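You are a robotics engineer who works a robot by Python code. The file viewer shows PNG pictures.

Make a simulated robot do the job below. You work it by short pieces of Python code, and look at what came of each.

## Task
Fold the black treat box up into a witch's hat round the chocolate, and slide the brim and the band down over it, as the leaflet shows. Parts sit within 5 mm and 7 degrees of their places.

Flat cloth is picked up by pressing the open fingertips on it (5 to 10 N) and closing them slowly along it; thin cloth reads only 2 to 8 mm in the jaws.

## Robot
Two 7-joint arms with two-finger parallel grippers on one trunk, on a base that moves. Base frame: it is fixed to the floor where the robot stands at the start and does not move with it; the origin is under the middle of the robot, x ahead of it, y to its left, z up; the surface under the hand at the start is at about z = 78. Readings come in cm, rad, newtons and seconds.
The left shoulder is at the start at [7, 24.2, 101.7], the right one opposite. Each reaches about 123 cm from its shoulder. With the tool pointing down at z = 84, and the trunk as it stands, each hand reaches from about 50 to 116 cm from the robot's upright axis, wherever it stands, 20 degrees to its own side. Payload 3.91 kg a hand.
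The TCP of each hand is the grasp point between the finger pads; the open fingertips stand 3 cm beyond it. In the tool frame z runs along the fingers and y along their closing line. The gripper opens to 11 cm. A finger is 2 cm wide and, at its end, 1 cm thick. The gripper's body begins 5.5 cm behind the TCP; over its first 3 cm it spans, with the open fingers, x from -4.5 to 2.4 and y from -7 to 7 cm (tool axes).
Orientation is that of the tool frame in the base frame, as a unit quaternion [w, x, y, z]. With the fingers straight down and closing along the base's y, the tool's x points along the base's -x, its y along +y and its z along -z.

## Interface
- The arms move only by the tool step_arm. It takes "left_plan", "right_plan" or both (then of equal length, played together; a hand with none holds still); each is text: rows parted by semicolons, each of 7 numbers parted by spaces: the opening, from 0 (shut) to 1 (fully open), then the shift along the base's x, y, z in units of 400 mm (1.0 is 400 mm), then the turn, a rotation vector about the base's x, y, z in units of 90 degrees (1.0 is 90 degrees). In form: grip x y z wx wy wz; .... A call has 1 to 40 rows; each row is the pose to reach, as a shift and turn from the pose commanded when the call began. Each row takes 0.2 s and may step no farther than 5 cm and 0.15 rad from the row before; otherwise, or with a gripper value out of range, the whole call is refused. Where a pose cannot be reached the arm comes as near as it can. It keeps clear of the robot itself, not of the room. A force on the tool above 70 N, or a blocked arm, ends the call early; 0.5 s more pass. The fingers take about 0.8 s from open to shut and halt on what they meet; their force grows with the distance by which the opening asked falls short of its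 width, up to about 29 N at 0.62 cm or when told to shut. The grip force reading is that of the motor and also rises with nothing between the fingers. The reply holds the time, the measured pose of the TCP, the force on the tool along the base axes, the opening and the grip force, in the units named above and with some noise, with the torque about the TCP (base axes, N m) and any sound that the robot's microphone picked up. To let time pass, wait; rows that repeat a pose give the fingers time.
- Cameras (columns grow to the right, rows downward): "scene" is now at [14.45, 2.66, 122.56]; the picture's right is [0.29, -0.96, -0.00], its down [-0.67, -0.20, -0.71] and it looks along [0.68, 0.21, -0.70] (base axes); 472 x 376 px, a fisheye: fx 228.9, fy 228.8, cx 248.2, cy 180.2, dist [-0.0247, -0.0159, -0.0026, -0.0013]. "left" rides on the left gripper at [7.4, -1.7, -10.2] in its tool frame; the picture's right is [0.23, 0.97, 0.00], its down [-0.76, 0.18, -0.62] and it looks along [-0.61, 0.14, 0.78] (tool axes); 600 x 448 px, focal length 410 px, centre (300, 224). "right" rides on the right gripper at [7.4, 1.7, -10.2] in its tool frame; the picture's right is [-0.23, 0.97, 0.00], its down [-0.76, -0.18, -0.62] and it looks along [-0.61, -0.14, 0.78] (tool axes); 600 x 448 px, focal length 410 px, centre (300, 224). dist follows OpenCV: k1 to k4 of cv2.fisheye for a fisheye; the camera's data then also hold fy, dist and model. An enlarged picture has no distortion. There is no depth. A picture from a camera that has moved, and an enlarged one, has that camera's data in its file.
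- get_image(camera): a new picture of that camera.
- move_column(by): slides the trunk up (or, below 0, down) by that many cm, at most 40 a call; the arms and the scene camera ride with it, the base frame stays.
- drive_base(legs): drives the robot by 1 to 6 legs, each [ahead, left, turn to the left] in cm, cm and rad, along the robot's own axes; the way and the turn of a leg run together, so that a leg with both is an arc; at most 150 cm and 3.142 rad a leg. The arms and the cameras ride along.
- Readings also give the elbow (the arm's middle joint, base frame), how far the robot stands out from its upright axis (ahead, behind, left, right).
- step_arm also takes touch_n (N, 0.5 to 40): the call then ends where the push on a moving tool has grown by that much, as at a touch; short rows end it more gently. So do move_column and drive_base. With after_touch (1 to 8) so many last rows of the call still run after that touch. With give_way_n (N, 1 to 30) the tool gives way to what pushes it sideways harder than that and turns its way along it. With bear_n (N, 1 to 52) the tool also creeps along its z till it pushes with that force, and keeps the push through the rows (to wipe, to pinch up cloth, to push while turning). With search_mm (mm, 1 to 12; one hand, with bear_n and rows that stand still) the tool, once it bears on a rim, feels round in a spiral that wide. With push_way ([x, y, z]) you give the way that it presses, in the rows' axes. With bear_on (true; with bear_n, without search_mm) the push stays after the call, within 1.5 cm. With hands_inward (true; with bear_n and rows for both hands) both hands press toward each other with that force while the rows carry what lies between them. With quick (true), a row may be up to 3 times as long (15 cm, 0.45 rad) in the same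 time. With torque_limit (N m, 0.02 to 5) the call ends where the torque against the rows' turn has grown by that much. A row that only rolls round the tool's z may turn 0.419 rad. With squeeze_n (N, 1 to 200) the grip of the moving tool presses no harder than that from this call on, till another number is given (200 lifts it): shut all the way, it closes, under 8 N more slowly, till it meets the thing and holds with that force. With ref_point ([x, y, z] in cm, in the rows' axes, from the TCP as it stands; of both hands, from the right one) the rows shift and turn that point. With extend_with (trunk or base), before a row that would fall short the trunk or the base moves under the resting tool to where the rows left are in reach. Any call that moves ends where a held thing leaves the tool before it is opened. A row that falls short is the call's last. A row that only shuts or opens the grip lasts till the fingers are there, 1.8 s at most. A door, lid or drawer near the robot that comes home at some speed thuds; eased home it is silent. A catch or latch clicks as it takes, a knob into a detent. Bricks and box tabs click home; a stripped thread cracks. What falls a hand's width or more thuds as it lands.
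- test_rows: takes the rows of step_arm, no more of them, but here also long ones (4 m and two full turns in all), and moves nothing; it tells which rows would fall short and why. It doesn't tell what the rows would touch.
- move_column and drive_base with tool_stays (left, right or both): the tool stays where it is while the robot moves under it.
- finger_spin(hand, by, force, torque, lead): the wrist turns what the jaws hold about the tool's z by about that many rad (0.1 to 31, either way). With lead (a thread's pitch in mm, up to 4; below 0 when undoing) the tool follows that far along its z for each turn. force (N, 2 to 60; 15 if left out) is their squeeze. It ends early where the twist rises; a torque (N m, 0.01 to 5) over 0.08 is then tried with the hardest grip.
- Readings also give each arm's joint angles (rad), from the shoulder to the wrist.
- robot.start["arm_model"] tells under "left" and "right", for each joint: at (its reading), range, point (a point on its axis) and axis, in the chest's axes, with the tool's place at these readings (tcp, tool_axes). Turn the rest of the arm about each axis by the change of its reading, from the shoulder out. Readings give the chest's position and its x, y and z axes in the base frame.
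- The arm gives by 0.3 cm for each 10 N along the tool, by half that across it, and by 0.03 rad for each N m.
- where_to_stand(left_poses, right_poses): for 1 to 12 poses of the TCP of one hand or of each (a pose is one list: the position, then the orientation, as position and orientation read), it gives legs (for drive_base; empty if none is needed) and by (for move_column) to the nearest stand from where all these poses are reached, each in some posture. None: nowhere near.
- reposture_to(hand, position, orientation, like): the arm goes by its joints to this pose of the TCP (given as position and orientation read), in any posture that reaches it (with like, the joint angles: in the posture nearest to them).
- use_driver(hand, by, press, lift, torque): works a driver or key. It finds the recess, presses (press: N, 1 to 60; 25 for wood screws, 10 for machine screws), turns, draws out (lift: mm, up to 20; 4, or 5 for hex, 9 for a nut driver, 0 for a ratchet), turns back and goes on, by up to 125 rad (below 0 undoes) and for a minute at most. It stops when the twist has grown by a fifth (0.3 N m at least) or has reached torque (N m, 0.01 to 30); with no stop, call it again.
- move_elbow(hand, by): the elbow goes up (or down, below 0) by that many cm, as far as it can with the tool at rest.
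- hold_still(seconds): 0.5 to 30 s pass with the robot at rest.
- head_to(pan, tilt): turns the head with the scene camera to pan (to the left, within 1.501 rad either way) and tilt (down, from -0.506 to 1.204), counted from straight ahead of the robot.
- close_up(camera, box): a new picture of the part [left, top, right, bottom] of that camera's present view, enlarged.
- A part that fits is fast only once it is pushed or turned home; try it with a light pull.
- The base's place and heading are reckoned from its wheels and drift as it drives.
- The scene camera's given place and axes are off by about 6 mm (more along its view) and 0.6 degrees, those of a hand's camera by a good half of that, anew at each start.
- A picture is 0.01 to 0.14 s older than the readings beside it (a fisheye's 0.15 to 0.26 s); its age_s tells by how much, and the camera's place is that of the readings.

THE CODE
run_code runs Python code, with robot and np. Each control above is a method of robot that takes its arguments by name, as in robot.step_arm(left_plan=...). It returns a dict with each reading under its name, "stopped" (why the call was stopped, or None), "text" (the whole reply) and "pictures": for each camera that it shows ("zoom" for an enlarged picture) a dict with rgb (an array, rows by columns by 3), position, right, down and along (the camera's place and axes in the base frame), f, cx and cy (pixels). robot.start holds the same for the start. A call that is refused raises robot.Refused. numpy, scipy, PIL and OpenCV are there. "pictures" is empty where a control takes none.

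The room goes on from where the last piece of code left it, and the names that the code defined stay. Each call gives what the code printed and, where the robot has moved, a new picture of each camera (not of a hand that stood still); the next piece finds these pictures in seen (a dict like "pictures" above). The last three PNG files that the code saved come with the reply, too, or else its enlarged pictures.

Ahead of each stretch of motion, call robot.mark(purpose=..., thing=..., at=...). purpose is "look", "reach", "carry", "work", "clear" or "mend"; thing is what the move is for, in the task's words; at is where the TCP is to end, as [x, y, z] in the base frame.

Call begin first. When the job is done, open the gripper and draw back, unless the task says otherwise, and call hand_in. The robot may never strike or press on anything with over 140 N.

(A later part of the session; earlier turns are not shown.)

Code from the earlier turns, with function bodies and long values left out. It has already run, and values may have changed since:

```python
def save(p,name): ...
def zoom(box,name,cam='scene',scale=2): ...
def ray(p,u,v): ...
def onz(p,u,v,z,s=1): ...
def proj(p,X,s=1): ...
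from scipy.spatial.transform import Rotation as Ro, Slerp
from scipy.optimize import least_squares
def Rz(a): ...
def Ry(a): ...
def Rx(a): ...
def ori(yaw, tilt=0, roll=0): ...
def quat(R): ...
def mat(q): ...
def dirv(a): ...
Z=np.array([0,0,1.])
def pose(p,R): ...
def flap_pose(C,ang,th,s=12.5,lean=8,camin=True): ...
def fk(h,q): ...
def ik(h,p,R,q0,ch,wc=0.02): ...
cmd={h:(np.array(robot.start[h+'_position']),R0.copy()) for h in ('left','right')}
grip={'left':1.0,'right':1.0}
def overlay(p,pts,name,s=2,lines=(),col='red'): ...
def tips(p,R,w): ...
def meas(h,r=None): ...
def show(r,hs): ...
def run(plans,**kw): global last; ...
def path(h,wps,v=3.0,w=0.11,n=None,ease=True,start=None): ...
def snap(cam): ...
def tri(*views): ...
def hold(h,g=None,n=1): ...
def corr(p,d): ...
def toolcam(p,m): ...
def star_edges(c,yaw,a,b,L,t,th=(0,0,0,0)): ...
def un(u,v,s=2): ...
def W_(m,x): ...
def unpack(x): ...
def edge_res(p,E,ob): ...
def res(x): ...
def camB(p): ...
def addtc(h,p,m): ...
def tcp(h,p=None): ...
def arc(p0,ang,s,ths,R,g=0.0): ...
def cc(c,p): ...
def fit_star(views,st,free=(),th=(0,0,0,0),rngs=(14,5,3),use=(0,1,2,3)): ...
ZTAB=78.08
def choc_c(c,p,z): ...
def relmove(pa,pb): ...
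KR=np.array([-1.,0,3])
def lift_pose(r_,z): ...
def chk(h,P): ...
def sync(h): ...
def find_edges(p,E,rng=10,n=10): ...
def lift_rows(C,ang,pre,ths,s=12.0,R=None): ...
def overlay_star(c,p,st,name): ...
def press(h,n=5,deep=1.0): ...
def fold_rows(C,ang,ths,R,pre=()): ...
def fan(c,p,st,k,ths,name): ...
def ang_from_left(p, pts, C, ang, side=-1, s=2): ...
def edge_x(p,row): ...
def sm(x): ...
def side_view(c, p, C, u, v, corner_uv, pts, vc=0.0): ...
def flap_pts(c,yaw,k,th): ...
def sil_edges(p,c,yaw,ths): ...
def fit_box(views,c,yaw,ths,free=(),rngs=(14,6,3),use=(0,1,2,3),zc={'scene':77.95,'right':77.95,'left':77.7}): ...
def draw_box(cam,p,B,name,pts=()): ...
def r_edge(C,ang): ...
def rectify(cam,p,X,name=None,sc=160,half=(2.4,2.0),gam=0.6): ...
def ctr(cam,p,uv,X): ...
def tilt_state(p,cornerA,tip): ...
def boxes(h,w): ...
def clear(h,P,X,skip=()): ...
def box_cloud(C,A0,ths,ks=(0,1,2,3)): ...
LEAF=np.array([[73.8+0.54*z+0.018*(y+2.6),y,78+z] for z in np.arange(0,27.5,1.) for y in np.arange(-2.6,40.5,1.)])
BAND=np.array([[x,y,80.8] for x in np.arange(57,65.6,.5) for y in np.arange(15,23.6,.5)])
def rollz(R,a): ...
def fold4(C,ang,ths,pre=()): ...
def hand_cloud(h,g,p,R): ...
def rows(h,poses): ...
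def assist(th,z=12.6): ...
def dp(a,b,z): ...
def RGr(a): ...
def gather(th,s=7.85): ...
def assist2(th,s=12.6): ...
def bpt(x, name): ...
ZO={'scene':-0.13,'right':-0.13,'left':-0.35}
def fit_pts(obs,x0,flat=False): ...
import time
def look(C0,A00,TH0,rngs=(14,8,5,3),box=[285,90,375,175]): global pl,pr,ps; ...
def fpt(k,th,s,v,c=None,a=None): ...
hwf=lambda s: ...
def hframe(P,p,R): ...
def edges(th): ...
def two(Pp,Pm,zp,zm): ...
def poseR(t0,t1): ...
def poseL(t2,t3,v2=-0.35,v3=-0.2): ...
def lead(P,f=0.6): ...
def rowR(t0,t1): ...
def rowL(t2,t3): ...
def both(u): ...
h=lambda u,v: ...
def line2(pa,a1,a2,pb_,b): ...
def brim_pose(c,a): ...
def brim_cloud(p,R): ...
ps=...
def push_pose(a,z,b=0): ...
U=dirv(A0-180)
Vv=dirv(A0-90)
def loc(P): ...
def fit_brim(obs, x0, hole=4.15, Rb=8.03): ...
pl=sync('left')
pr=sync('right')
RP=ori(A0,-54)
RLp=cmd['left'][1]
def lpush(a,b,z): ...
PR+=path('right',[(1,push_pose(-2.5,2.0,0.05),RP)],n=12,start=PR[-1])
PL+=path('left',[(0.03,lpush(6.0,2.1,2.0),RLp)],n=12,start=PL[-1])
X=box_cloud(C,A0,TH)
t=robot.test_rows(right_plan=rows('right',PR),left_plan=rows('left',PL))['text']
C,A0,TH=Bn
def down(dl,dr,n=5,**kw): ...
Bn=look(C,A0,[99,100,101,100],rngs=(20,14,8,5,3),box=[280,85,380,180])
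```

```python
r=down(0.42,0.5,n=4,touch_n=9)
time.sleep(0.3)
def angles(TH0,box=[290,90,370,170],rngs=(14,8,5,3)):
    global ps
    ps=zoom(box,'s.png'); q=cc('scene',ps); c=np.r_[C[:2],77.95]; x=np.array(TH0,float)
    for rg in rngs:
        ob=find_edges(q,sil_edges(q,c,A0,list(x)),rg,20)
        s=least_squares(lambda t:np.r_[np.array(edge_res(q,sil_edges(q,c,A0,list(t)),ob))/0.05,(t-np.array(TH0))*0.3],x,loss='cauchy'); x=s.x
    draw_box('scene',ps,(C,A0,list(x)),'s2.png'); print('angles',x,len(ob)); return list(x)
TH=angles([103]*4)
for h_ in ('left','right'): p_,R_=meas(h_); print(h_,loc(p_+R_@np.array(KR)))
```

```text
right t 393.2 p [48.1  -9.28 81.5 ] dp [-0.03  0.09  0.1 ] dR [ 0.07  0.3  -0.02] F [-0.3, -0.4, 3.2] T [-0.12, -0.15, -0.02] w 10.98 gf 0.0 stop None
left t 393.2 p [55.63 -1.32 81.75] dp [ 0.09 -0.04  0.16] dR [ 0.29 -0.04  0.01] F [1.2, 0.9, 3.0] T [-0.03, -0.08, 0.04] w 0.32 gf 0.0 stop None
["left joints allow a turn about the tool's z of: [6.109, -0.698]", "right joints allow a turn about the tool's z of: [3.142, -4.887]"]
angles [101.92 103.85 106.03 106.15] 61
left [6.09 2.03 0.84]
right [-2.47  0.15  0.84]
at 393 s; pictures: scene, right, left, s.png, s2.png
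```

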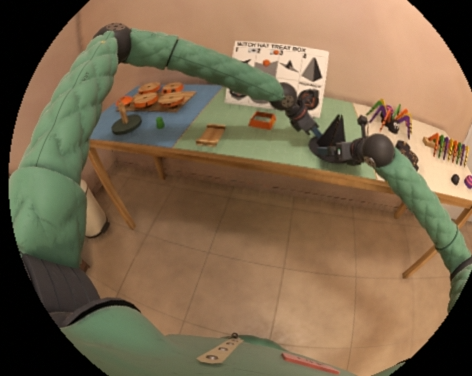

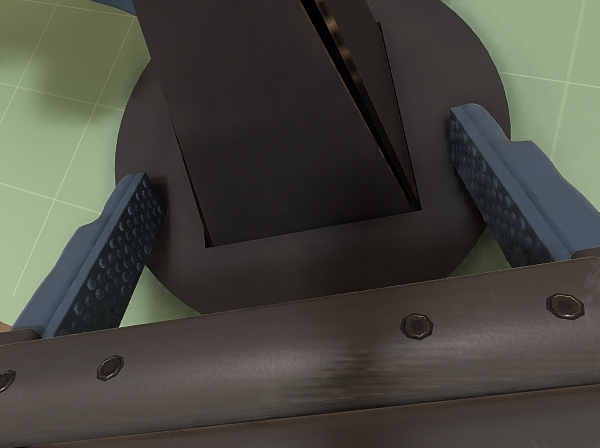

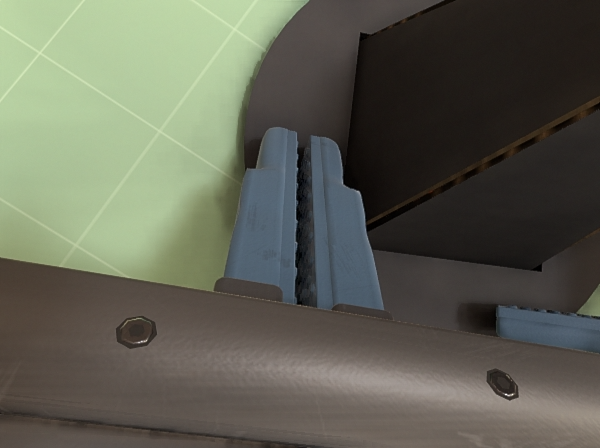

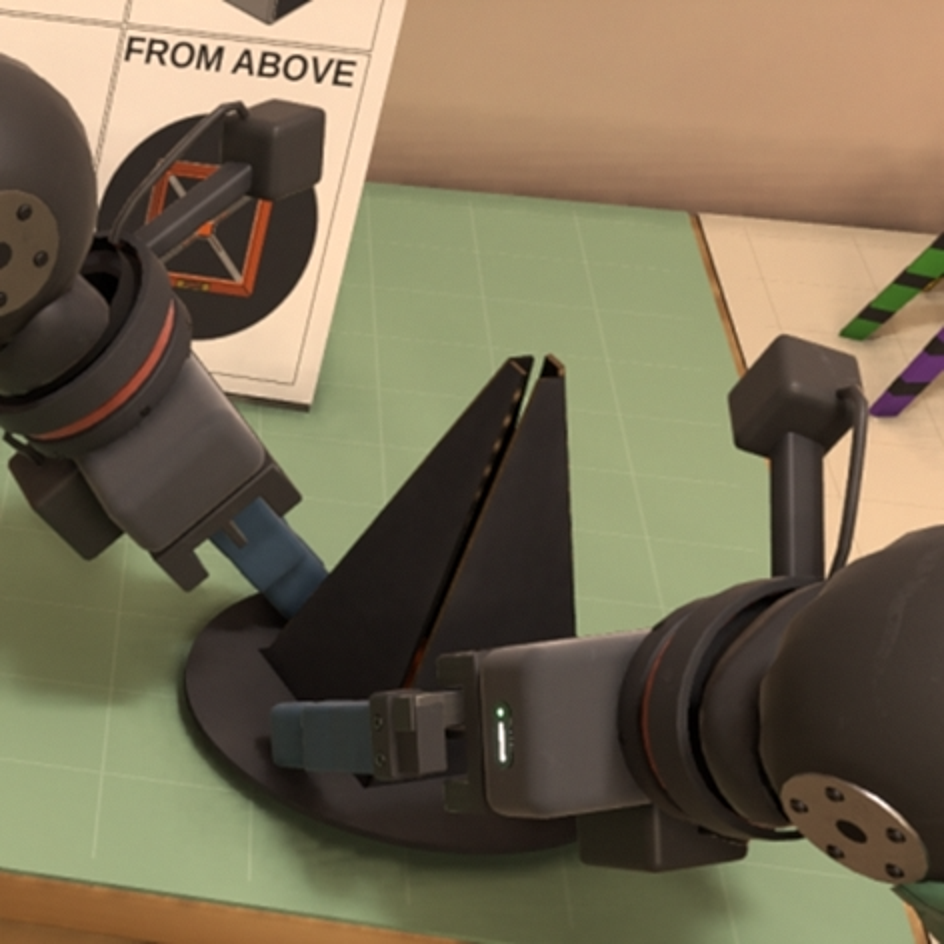

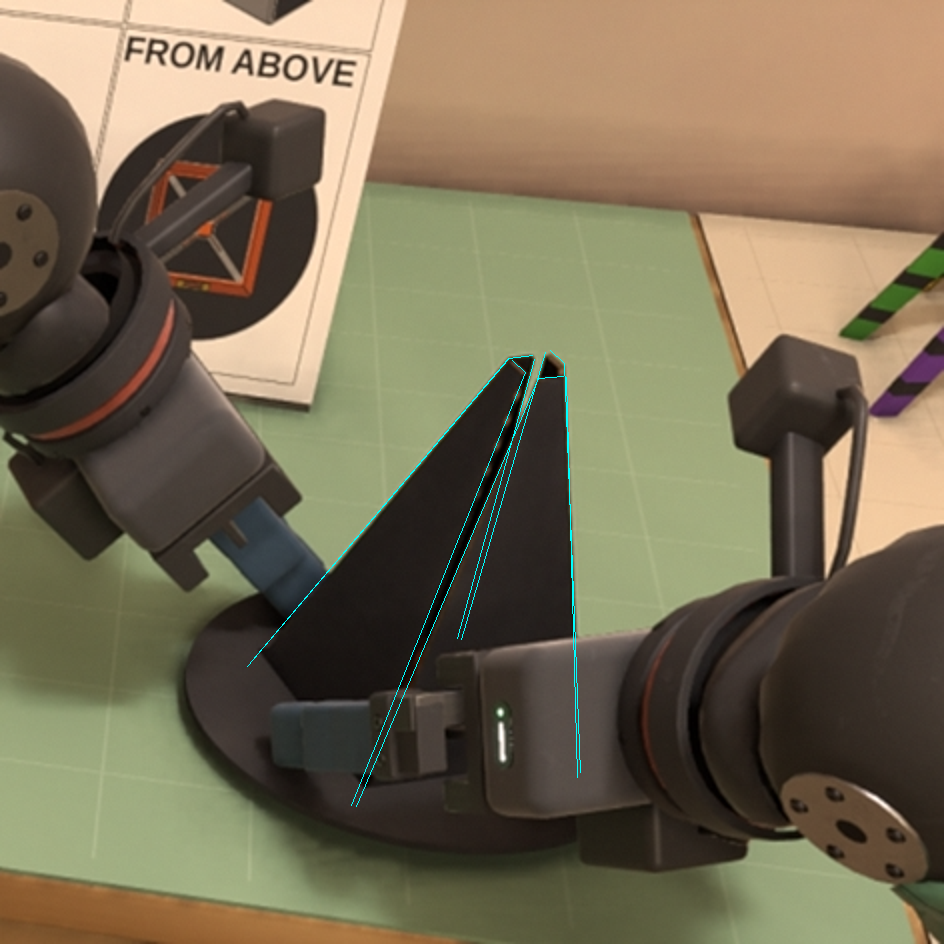

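```python
r=down(0.2,0.17,n=2,touch_n=8)
time.sleep(0.3)
TH=angles([104,105,106,106],rngs=(8,5,3))
for h_ in ('left','right'): p_,R_=meas(h_); print(h_,loc(p_+R_@np.array(KR)))
pz=zoom([325,105,353,130],'t.png')
```

```text
right t 394.2 p [48.22 -9.25 81.45] dp [0.09 0.12 0.22] dR [0.04 0.19 0.07] F [1.0, 0.4, 4.9] T [-0.15, -0.17, -0.02] w 10.98 gf 0.0 stop None
left t 394.2 p [55.55 -1.4  81.62] dp [ 0.01 -0.12  0.23] dR [-0.   -0.03 -0.  ] F [0.7, 0.3, 6.5] T [-0.06, -0.07, 0.01] w 0.32 gf 0.0 stop None
["left joints allow a turn about the tool's z of: [6.109, -0.698]", "right joints allow a turn about the tool's z of: [3.142, -4.887]"]
angles [105.23 105.82 106.13 106.17] 57
left [5.97 1.99 0.71]
right [-2.35  0.11  0.79]
at 394 s; pictures: scene, s.png, s2.png, t.png
```

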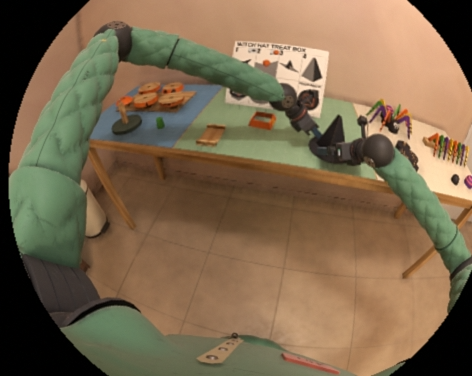

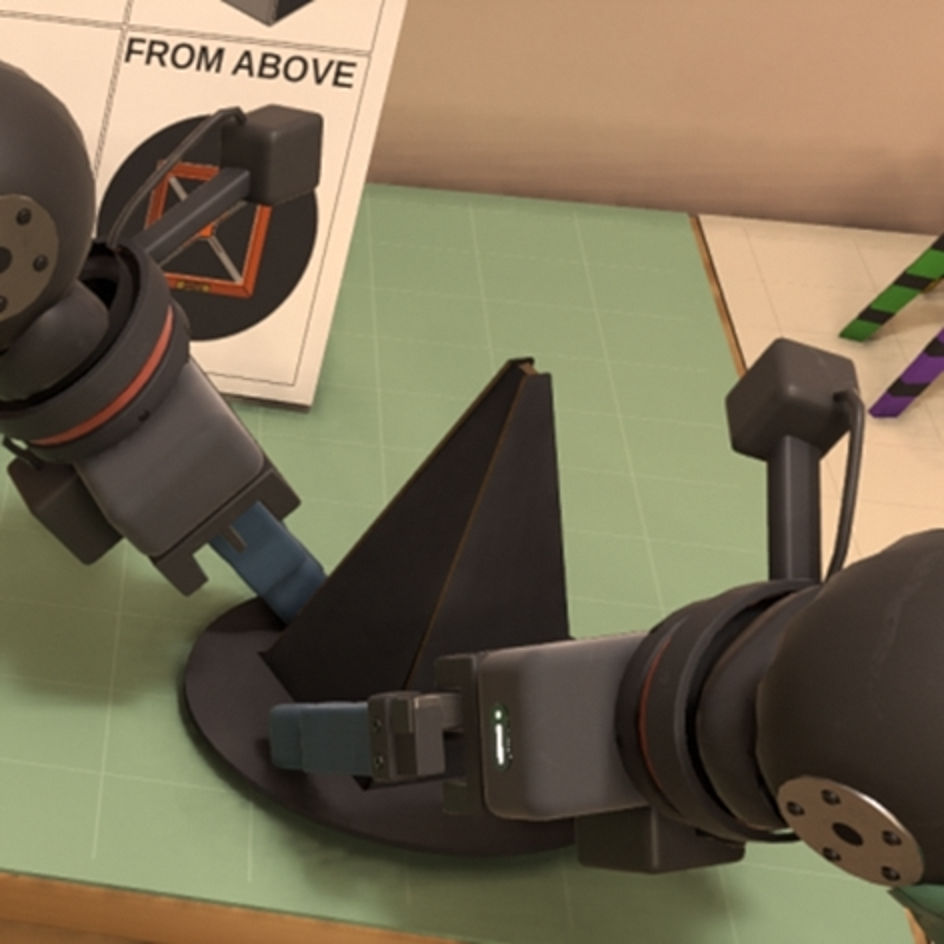

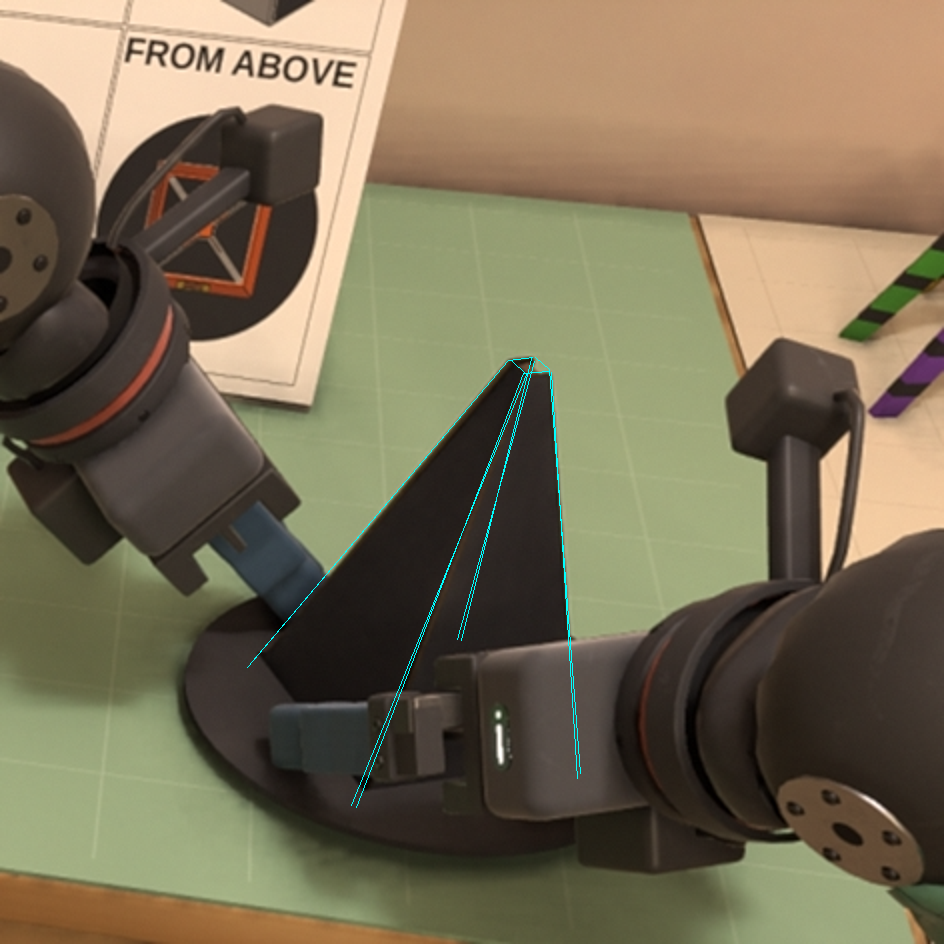

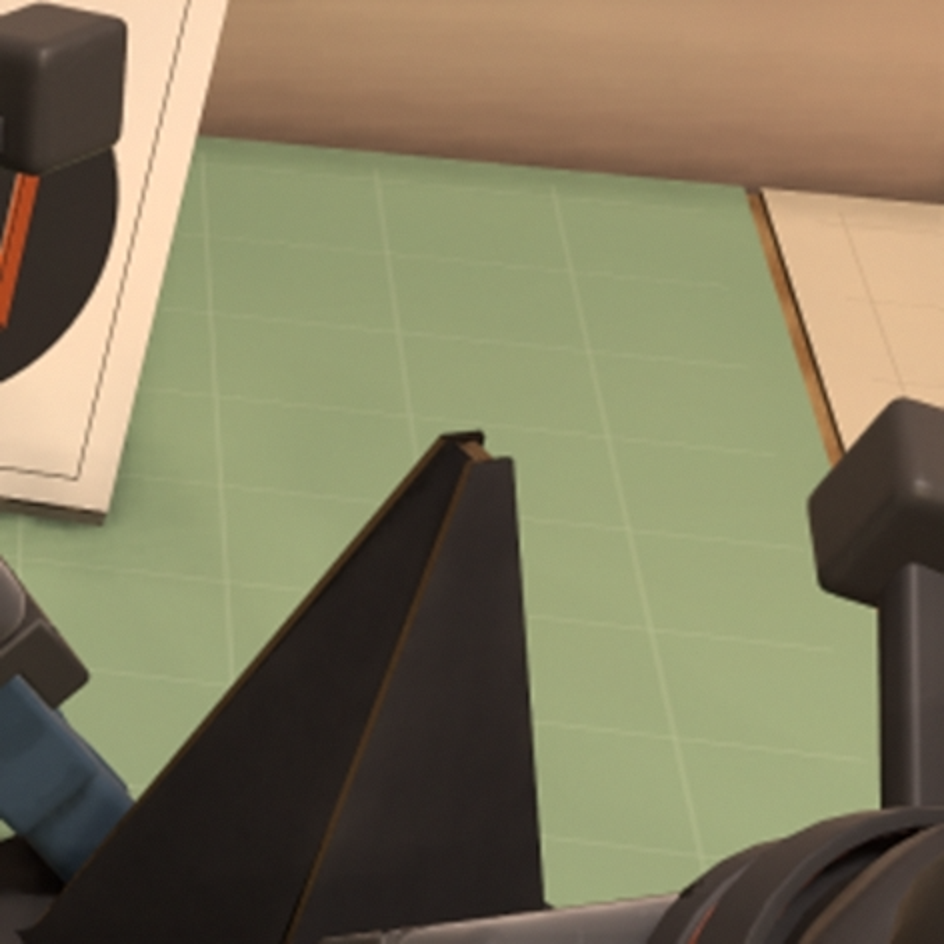

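```python
TH=[105.5]*4
NC=np.array([61.4,19.2,ZTAB]); NY=-3.0
def band_R(a): return Ro.from_rotvec(np.radians(14.8)*dirv(a)).as_matrix()@ori(a+180,-45)
RN=band_R(NY); upw=Z*np.cos(np.radians(14.8))-dirv(NY+90)*np.sin(np.radians(14.8))
pN=NC+3.91*dirv(NY+90)+1.3*Z-RN@KR
pl0=cmd['left'][0]; pr0=cmd['right'][0]
PL=[(grip['left'],pl0+d*Z,RLp) for d in (0.2,0.5,1.0)]; PR=[(1,pr0+d*Z,RP) for d in (0.2,0.5,1.0)]
PL+=path('left',[(0.05,pl0+np.array([0.5,2.0,4.0]),RLp),(0.2,[57.5,11,90],band_R(-35)),(0.35,pN+5*upw,RN)],v=2.2,w=0.09,start=PL[-1])
P2=path('right',[(1,push_pose(-4.5,3.5),RP),(1,push_pose(-9,6),RP)],v=1.3,start=PR[-1]); PR+=P2; PR+=[PR[-1]]*(len(PL)-len(PR))
X=box_cloud(C,A0,TH); print(len(PL),chk('left',PL)); print(clear('left',PL,X)); print(clear('left',PL,LEAF)); print(clear('left',PL,BAND))
t=robot.test_rows(right_plan=rows('right',PR),left_plan=rows('left',PL))['text']; print(t)
print(RN.round(2))
if t.startswith('every'):
    robot.mark(purpose='reach',thing='the band',at=list(map(float,pN)))
    r=run({'right':PR,'left':PL},squeeze_n=20)
    time.sleep(0.3)
    TH=angles([105]*4); pb=zoom([228,85,298,145],'b.png'); pl=sync('left'); overlay(pl,[],'l.png')
```

```text
20 (np.float64(1.79), 0.084)
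0.7tip+1 0.8tip+1 0.9tip+1 1.3tip+1 2.2tip+1 3.4tip+1 4.9tip+1 6.5tip+1 8.2tip+1 9.8tip+1 11.0rail 11.8rail 12.6rail 13.5rail 14.4rail 15.4rail 16.4rail 17.2rail 17.7rail 17.9rail
15.7rail 15.8rail 16.0rail 16.2rail 16.4tip-1 16.5tip-1 16.5tip-1 16.6tip-1 16.7tip-1 16.8tip-1 16.8tip-1 16.7tip-1 16.5tip-1 16.2tip-1 15.9tip-1 15.5tip-1 15.0tip-1 14.4tip+1 13.7tip+1 13.3tip+1
7.7box 7.8box 8.1box 8.2box 8.4box 8.6box 9.2box 10.0box 10.3fin-1 9.4tip-1 8.4tip-1 7.7tip-1 7.1tip-1 6.6tip+1 5.8tip+1 5.1tip+1 4.5tip+1 3.7tip+1 3.0tip+1 2.7tip+1
left hand would fall short: row 9, 10, 11, 12, 13, 14, 15, 16, 17, 18, 19, 20 (row 9: joint 3, 7 at its end (1 is at the shoulder); short by 1.7 cm and 0.105 rad; another posture of the arm reaches the last pose; with extend_with the robot looks for a place from which the rows are in reach)
[[ 0.7  -0.05  0.72]
 [-0.22 -0.97  0.14]
 [ 0.68 -0.26 -0.68]]
at 394 s; pictures: scene
```

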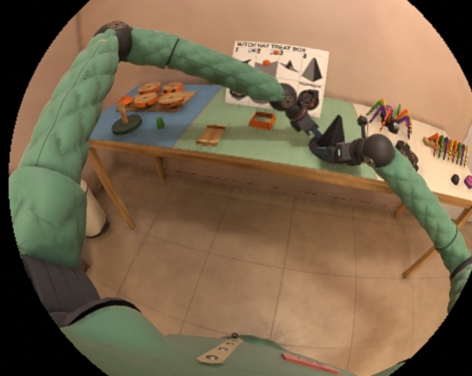

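```python
NY=-93.0
RN=band_R(NY); upw=Z*np.cos(np.radians(14.8))-dirv(NY+90)*np.sin(np.radians(14.8))
pN=NC+3.91*dirv(NY+90)+1.3*Z-RN@KR
def band_pose(c,a): R=band_R(a); return c+3.91*dirv(a+90)+1.3*Z-R@KR,R
PL=[(grip['left'],pl0+d*Z,RLp) for d in (0.2,0.5,1.0)]; PR=[(1,pr0+d*Z,RP) for d in (0.2,0.5,1.0)]
PL+=path('left',[(0.05,pl0+np.array([0.8,2.0,4.0]),RLp),(0.2,[60.5,11,89],Slerp([0,1],Ro.from_matrix([RLp,RN]))(0.55).as_matrix()),(0.35,pN+5*upw,RN)],v=2.2,w=0.09,start=PL[-1])
P2=path('right',[(1,push_pose(-4.5,3.5),RP),(1,push_pose(-9,6),RP)],v=1.3,start=PR[-1]); PR+=P2; PR+=[PR[-1]]*(len(PL)-len(PR))
X=box_cloud(C,A0,TH); print(len(PL),chk('left',PL)); print(clear('left',PL,X)); print(clear('left',PL,LEAF)); print(clear('left',PL,BAND))
t=robot.test_rows(right_plan=rows('right',PR),left_plan=rows('left',PL))['text']; print(t)
t2=robot.test_rows(left_plan=rows('left',PL+[(0,pN,RN),(0,pN+12*Z,RN),(0,*band_pose(C+15.5*Z,A0)),(0,*band_pose(C+3.5*Z,A0))]))['text']; print(t2)
if t.startswith('every') and t2.startswith('every'):
    robot.mark(purpose='reach',thing='the band',at=list(map(float,pN)))
    r=run({'right':PR,'left':PL},squeeze_n=20)
    time.sleep(0.3)
    TH=angles([105]*4); pb=zoom([228,85,298,145],'b.png'); pl=sync('left'); overlay(pl,[],'l.png')
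```

```text
17 (np.float64(2.23), 0.056)
0.7tip+1 0.8tip+1 0.9tip+1 1.3tip+1 2.3tip+1 3.7tip+1 5.3tip+1 7.1tip+1 9.1tip+1 11.1tip+1 13.0tip+1 14.8tip+1 16.5tip+1 18.2tip+1 19.9tip+1 21.2tip+1 21.7tip+1
15.7rail 15.8rail 16.0rail 16.2rail 16.3tip-1 16.2tip-1 15.8tip-1 15.4tip-1 14.9tip-1 14.4tip-1 13.7tip-1 13.1tip-1 12.4tip-1 11.6tip-1 10.8tip-1 10.1tip-1 9.8tip-1
7.7box 7.8box 8.1box 8.2box 8.4box 8.4box 8.5box 9.0box 9.4box 8.9fin-1 7.9tip-1 6.6tip+1 5.3tip+1 4.3tip+1 3.7tip+1 3.0tip+1 2.7tip+1
every row is in reach
every row is in reach
right t 398.7 p [ 42.46 -12.52  86.49] dp [ 0.01  0.06 -0.16] dR [ 0.33  0.32 -0.06] F [0.2, 0.1, 0.4] T [0.0, 0.03, 0.03] w 10.98 gf 0.0 stop None
left t 398.7 p [63.45 20.46 87.02] dp [ 0.07 -0.05  0.07] dR [ 0.16 -0.08  0.02] F [-0.2, 0.5, -0.9] T [0.0, -0.04, 0.02] w 3.87 gf 0.0 stop None
["left joints allow a turn about the tool's z of: [4.887, -1.571]", "right joints allow a turn about the tool's z of: [3.316, -4.887]"]
angles [ 98.84 101.81 101.54 101.73] 77
left tcp [63.42 20.42 86.87] was [63.38 20.51 86.95] dR [ 0.21 -0.06  0.04]
at 399 s; pictures: scene, right, left, s2.png, b.png, l.png
```

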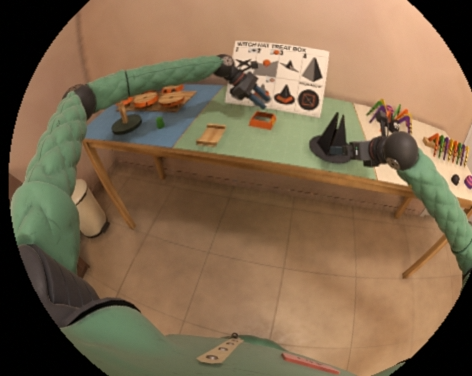

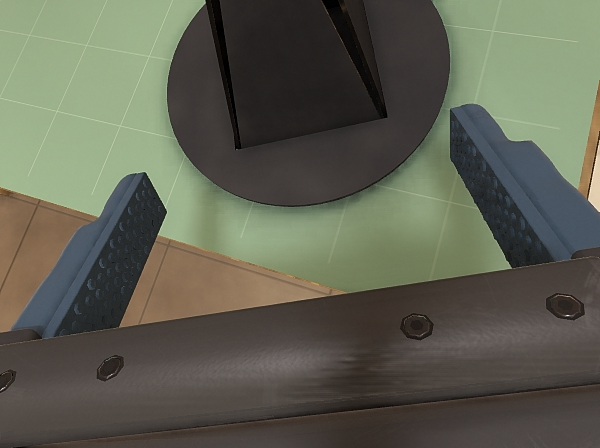

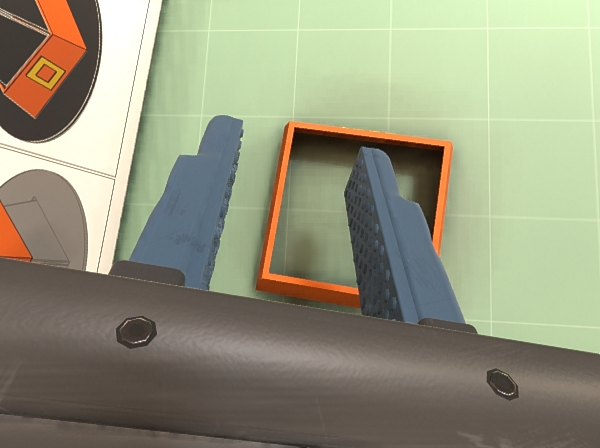

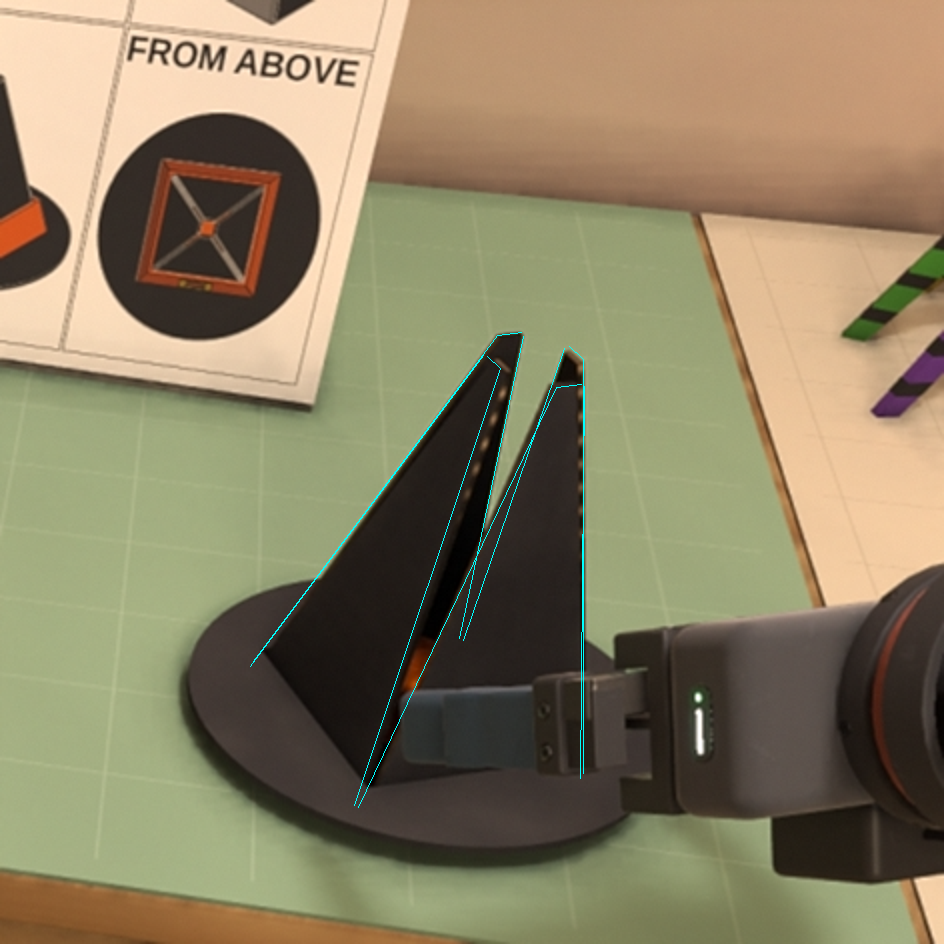

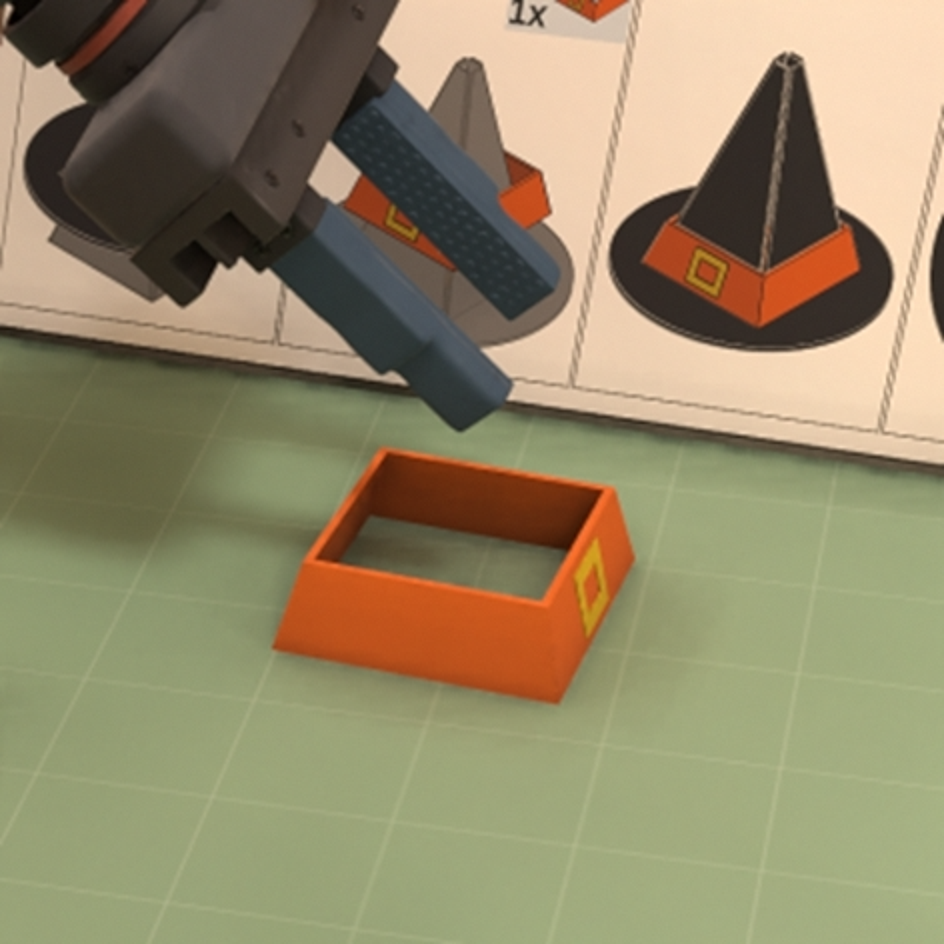

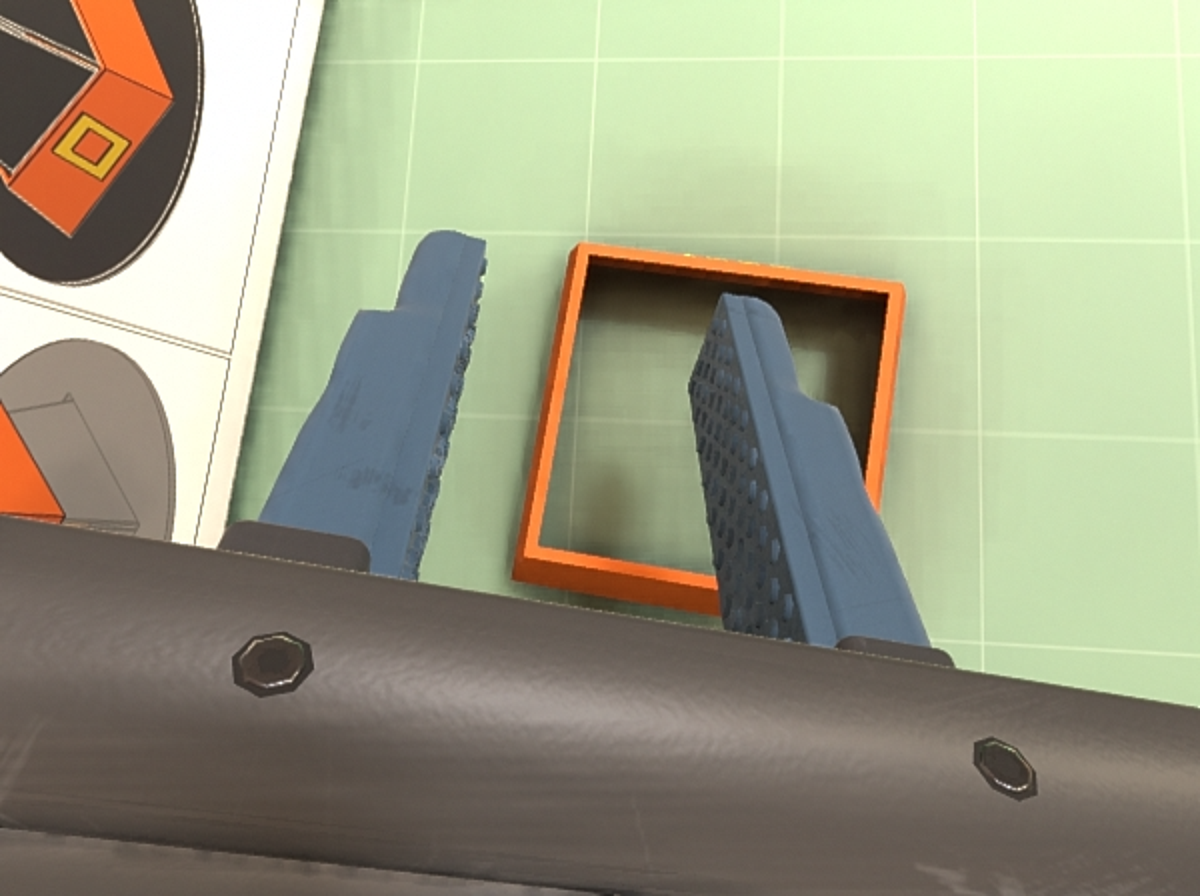

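```python
ql=cc('left',pl); qs=cc('scene',pb); hh=lambda u,v:((u+.5)/2-.5,(v+.5)/2-.5)
T3=[tri((ql,*hh(*a)),(qs,*hh(*b))) for a,b in [((580,243),(613,487)),((905,282),(548,606)),((523,555),(384,449))]]
print(T3)
P=[onz(ql,*uv,80.55,2) for uv in [(580,243),(905,282),(523,555)]]
print(P,(P[1]+P[2])/2,np.degrees(np.arctan2(*(P[0]-P[1])[1::-1])),np.degrees(np.arctan2(*(P[0]-P[2])[1::-1])),np.linalg.norm(P[0]-P[1]),np.linalg.norm(P[0]-P[2]))
print(onz(ql,512,578,77.8,2))
```

```text
[(array([64.89, 15.32, 80.5 ]), [0.04, 0.04]), (array([57.63, 15.67, 80.5 ]), [0.03, 0.03]), (array([65.33, 22.53, 80.37]), [0.06, 0.06])]
[array([64.9 , 15.3 , 80.55]), array([57.65, 15.66, 80.55]), array([65.32, 22.47, 80.55])] [61.48 19.07 80.55] -2.8240523126990023 -93.35508153810903 7.253735488933111 7.185208632633852
[66.05 23.1  77.8 ]
at 399 s; pictures: none, as the robot has not moved
```

```python
NC=np.array([61.47,19.08,ZTAB]); pN,RN=band_pose(NC,NY)
PL=path('left',[(0.25,pN+2*upw,RN),(0.16,pN,RN)],v=1.0)
PL+=[(0.08,pN,RN),(0.0,pN,RN),(0.0,pN,RN)]
r=run({'left':PL},squeeze_n=10)
if 0.08<r['left_gripper_width']<0.5 and not r['stopped']:
    robot.mark(purpose='carry',thing='the band',at=list(map(float,band_pose(C+4.5*Z,A0)[0])))
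    r=run({'left':path('left',[(0,pN+2*Z,RN),(0,pN+np.array([-0.3,-1,6.5]),RN)],v=1.5)})
time.sleep(0.3)
TH=angles(TH); pb=zoom([228,80,298,140],'b.png'); pl=sync('left'); overlay(pl,[],'l.png')
```

```text
left t 401.7 p [64.79 20.34 82.2 ] dp [0.06 0.01 0.09] dR [0.07 0.06 0.12] F [-0.8, 0.2, 0.8] T [-0.03, -0.02, 0.01] w 0.17 gf 8.5 stop None
["left joints allow a turn about the tool's z of: [4.887, -1.571]"]
left t 403.5 p [64.44 19.28 88.75] dp [ 0.01 -0.05  0.14] dR [0.15 0.13 0.1 ] F [0.4, 0.0, -0.3] T [0.01, -0.01, -0.02] w 0.17 gf 8.4 stop None
["left joints allow a turn about the tool's z of: [4.887, -1.396]"]
angles [ 98.86 101.87 101.53 101.74] 77
left tcp [64.46 19.29 88.66] was [64.43 19.33 88.61] dR [-0.04  0.13  0.22]
at 404 s; pictures: scene, left, s2.png, b.png, l.png
```

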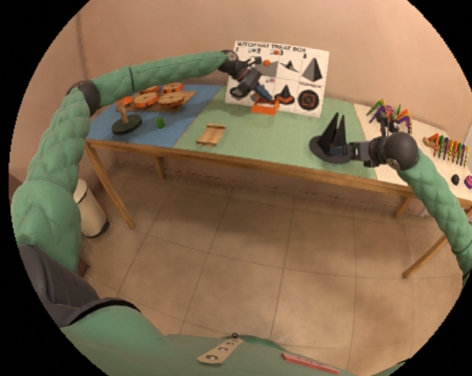

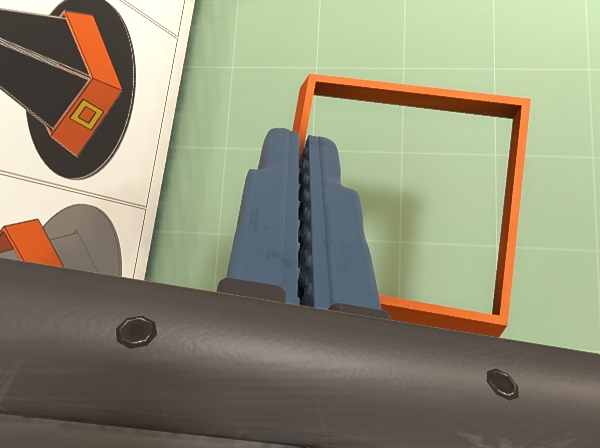

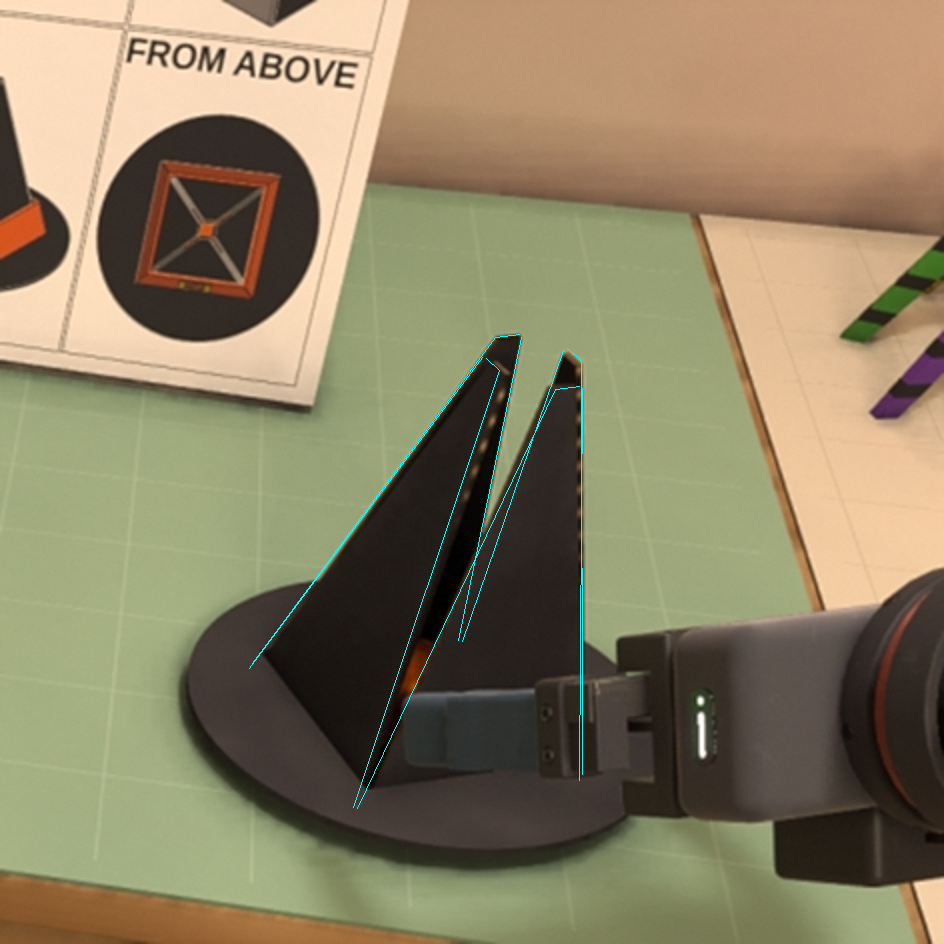

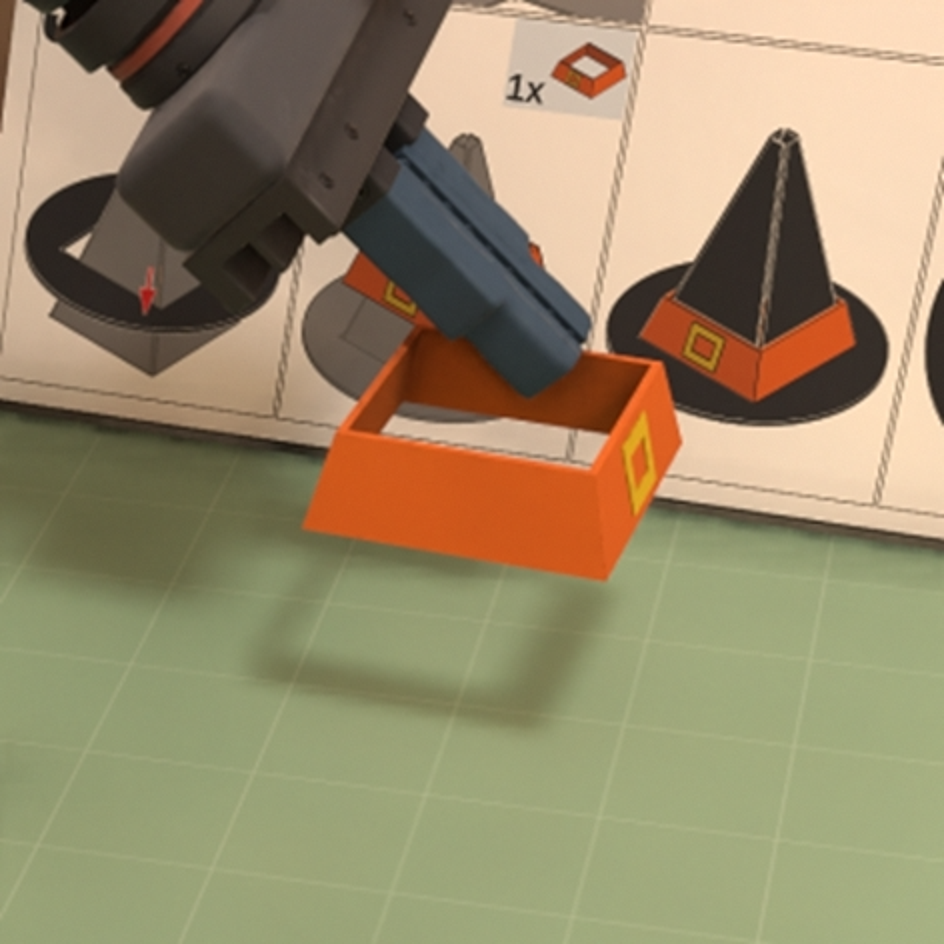

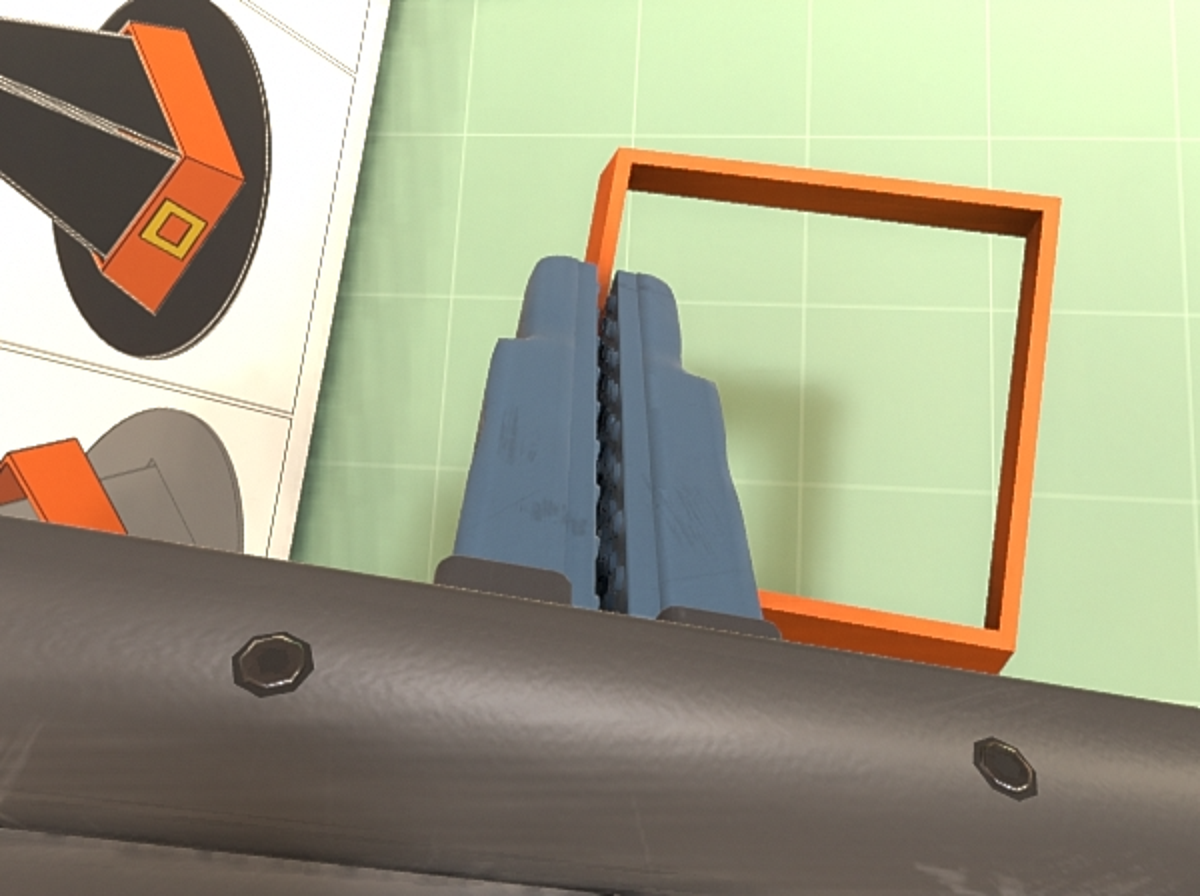

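```python
U=dirv(A0-180); Vv=dirv(A0-90)
pe,Re=band_pose(C-0.7*Vv-0.1*U+15.2*Z,A0)
PL=path('left',[(0,*band_pose(np.array([58.5,9.5,ZTAB+13.5]),-115)),(0,*band_pose(C+np.array([2.0,5.5,15.9]),-142)),(0,pe,Re)],v=2.4,w=0.085)
X=box_cloud(C,A0,TH); print(len(PL),chk('left',PL)); print(clear('left',PL,X)); print(clear('left',PL,LEAF))
t=robot.test_rows(left_plan=rows('left',PL))['text']; print(t)
if t.startswith('every'):
    r=run({'left':PL}); time.sleep(0.3)
    Bn=look(C,A0,TH,rngs=(5,3),box=[280,70,380,175])
```

```text
16 (np.float64(2.45), 0.079)
22.0tip+1 21.1tip+1 19.9tip+1 18.5tip+1 17.0tip+1 15.3tip+1 13.6tip+1 11.7tip+1 9.7tip+1 7.8tip+1 6.2tip+1 4.8tip+1 3.6tip+1 3.1tip+1 3.0tip+1 3.3tip+1
10.1rail 10.7rail 11.5rail 12.3rail 13.0rail 13.7rail 14.2wrist 14.3wrist 14.6wrist 14.9wrist 15.1wrist 14.9wrist 14.9wrist 14.8wrist 14.6wrist 14.6wrist
every row is in reach
left t 407.8 p [ 55.03 -10.12  97.18] dp [ 0.08 -0.04 -0.13] dR [0.21 0.04 0.05] F [-0.2, -0.6, -0.7] T [0.03, -0.03, -0.02] w 0.17 gf 9.0 stop None
["left joints allow a turn about the tool's z of: [4.538, -1.92]"]
fit [ 52.46  -7.54 212.66 102.43 103.65 101.31 100.71] [75, 1, 0] rms 0.068
at 408 s; pictures: scene, left, s.png, l.png, r.png
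```

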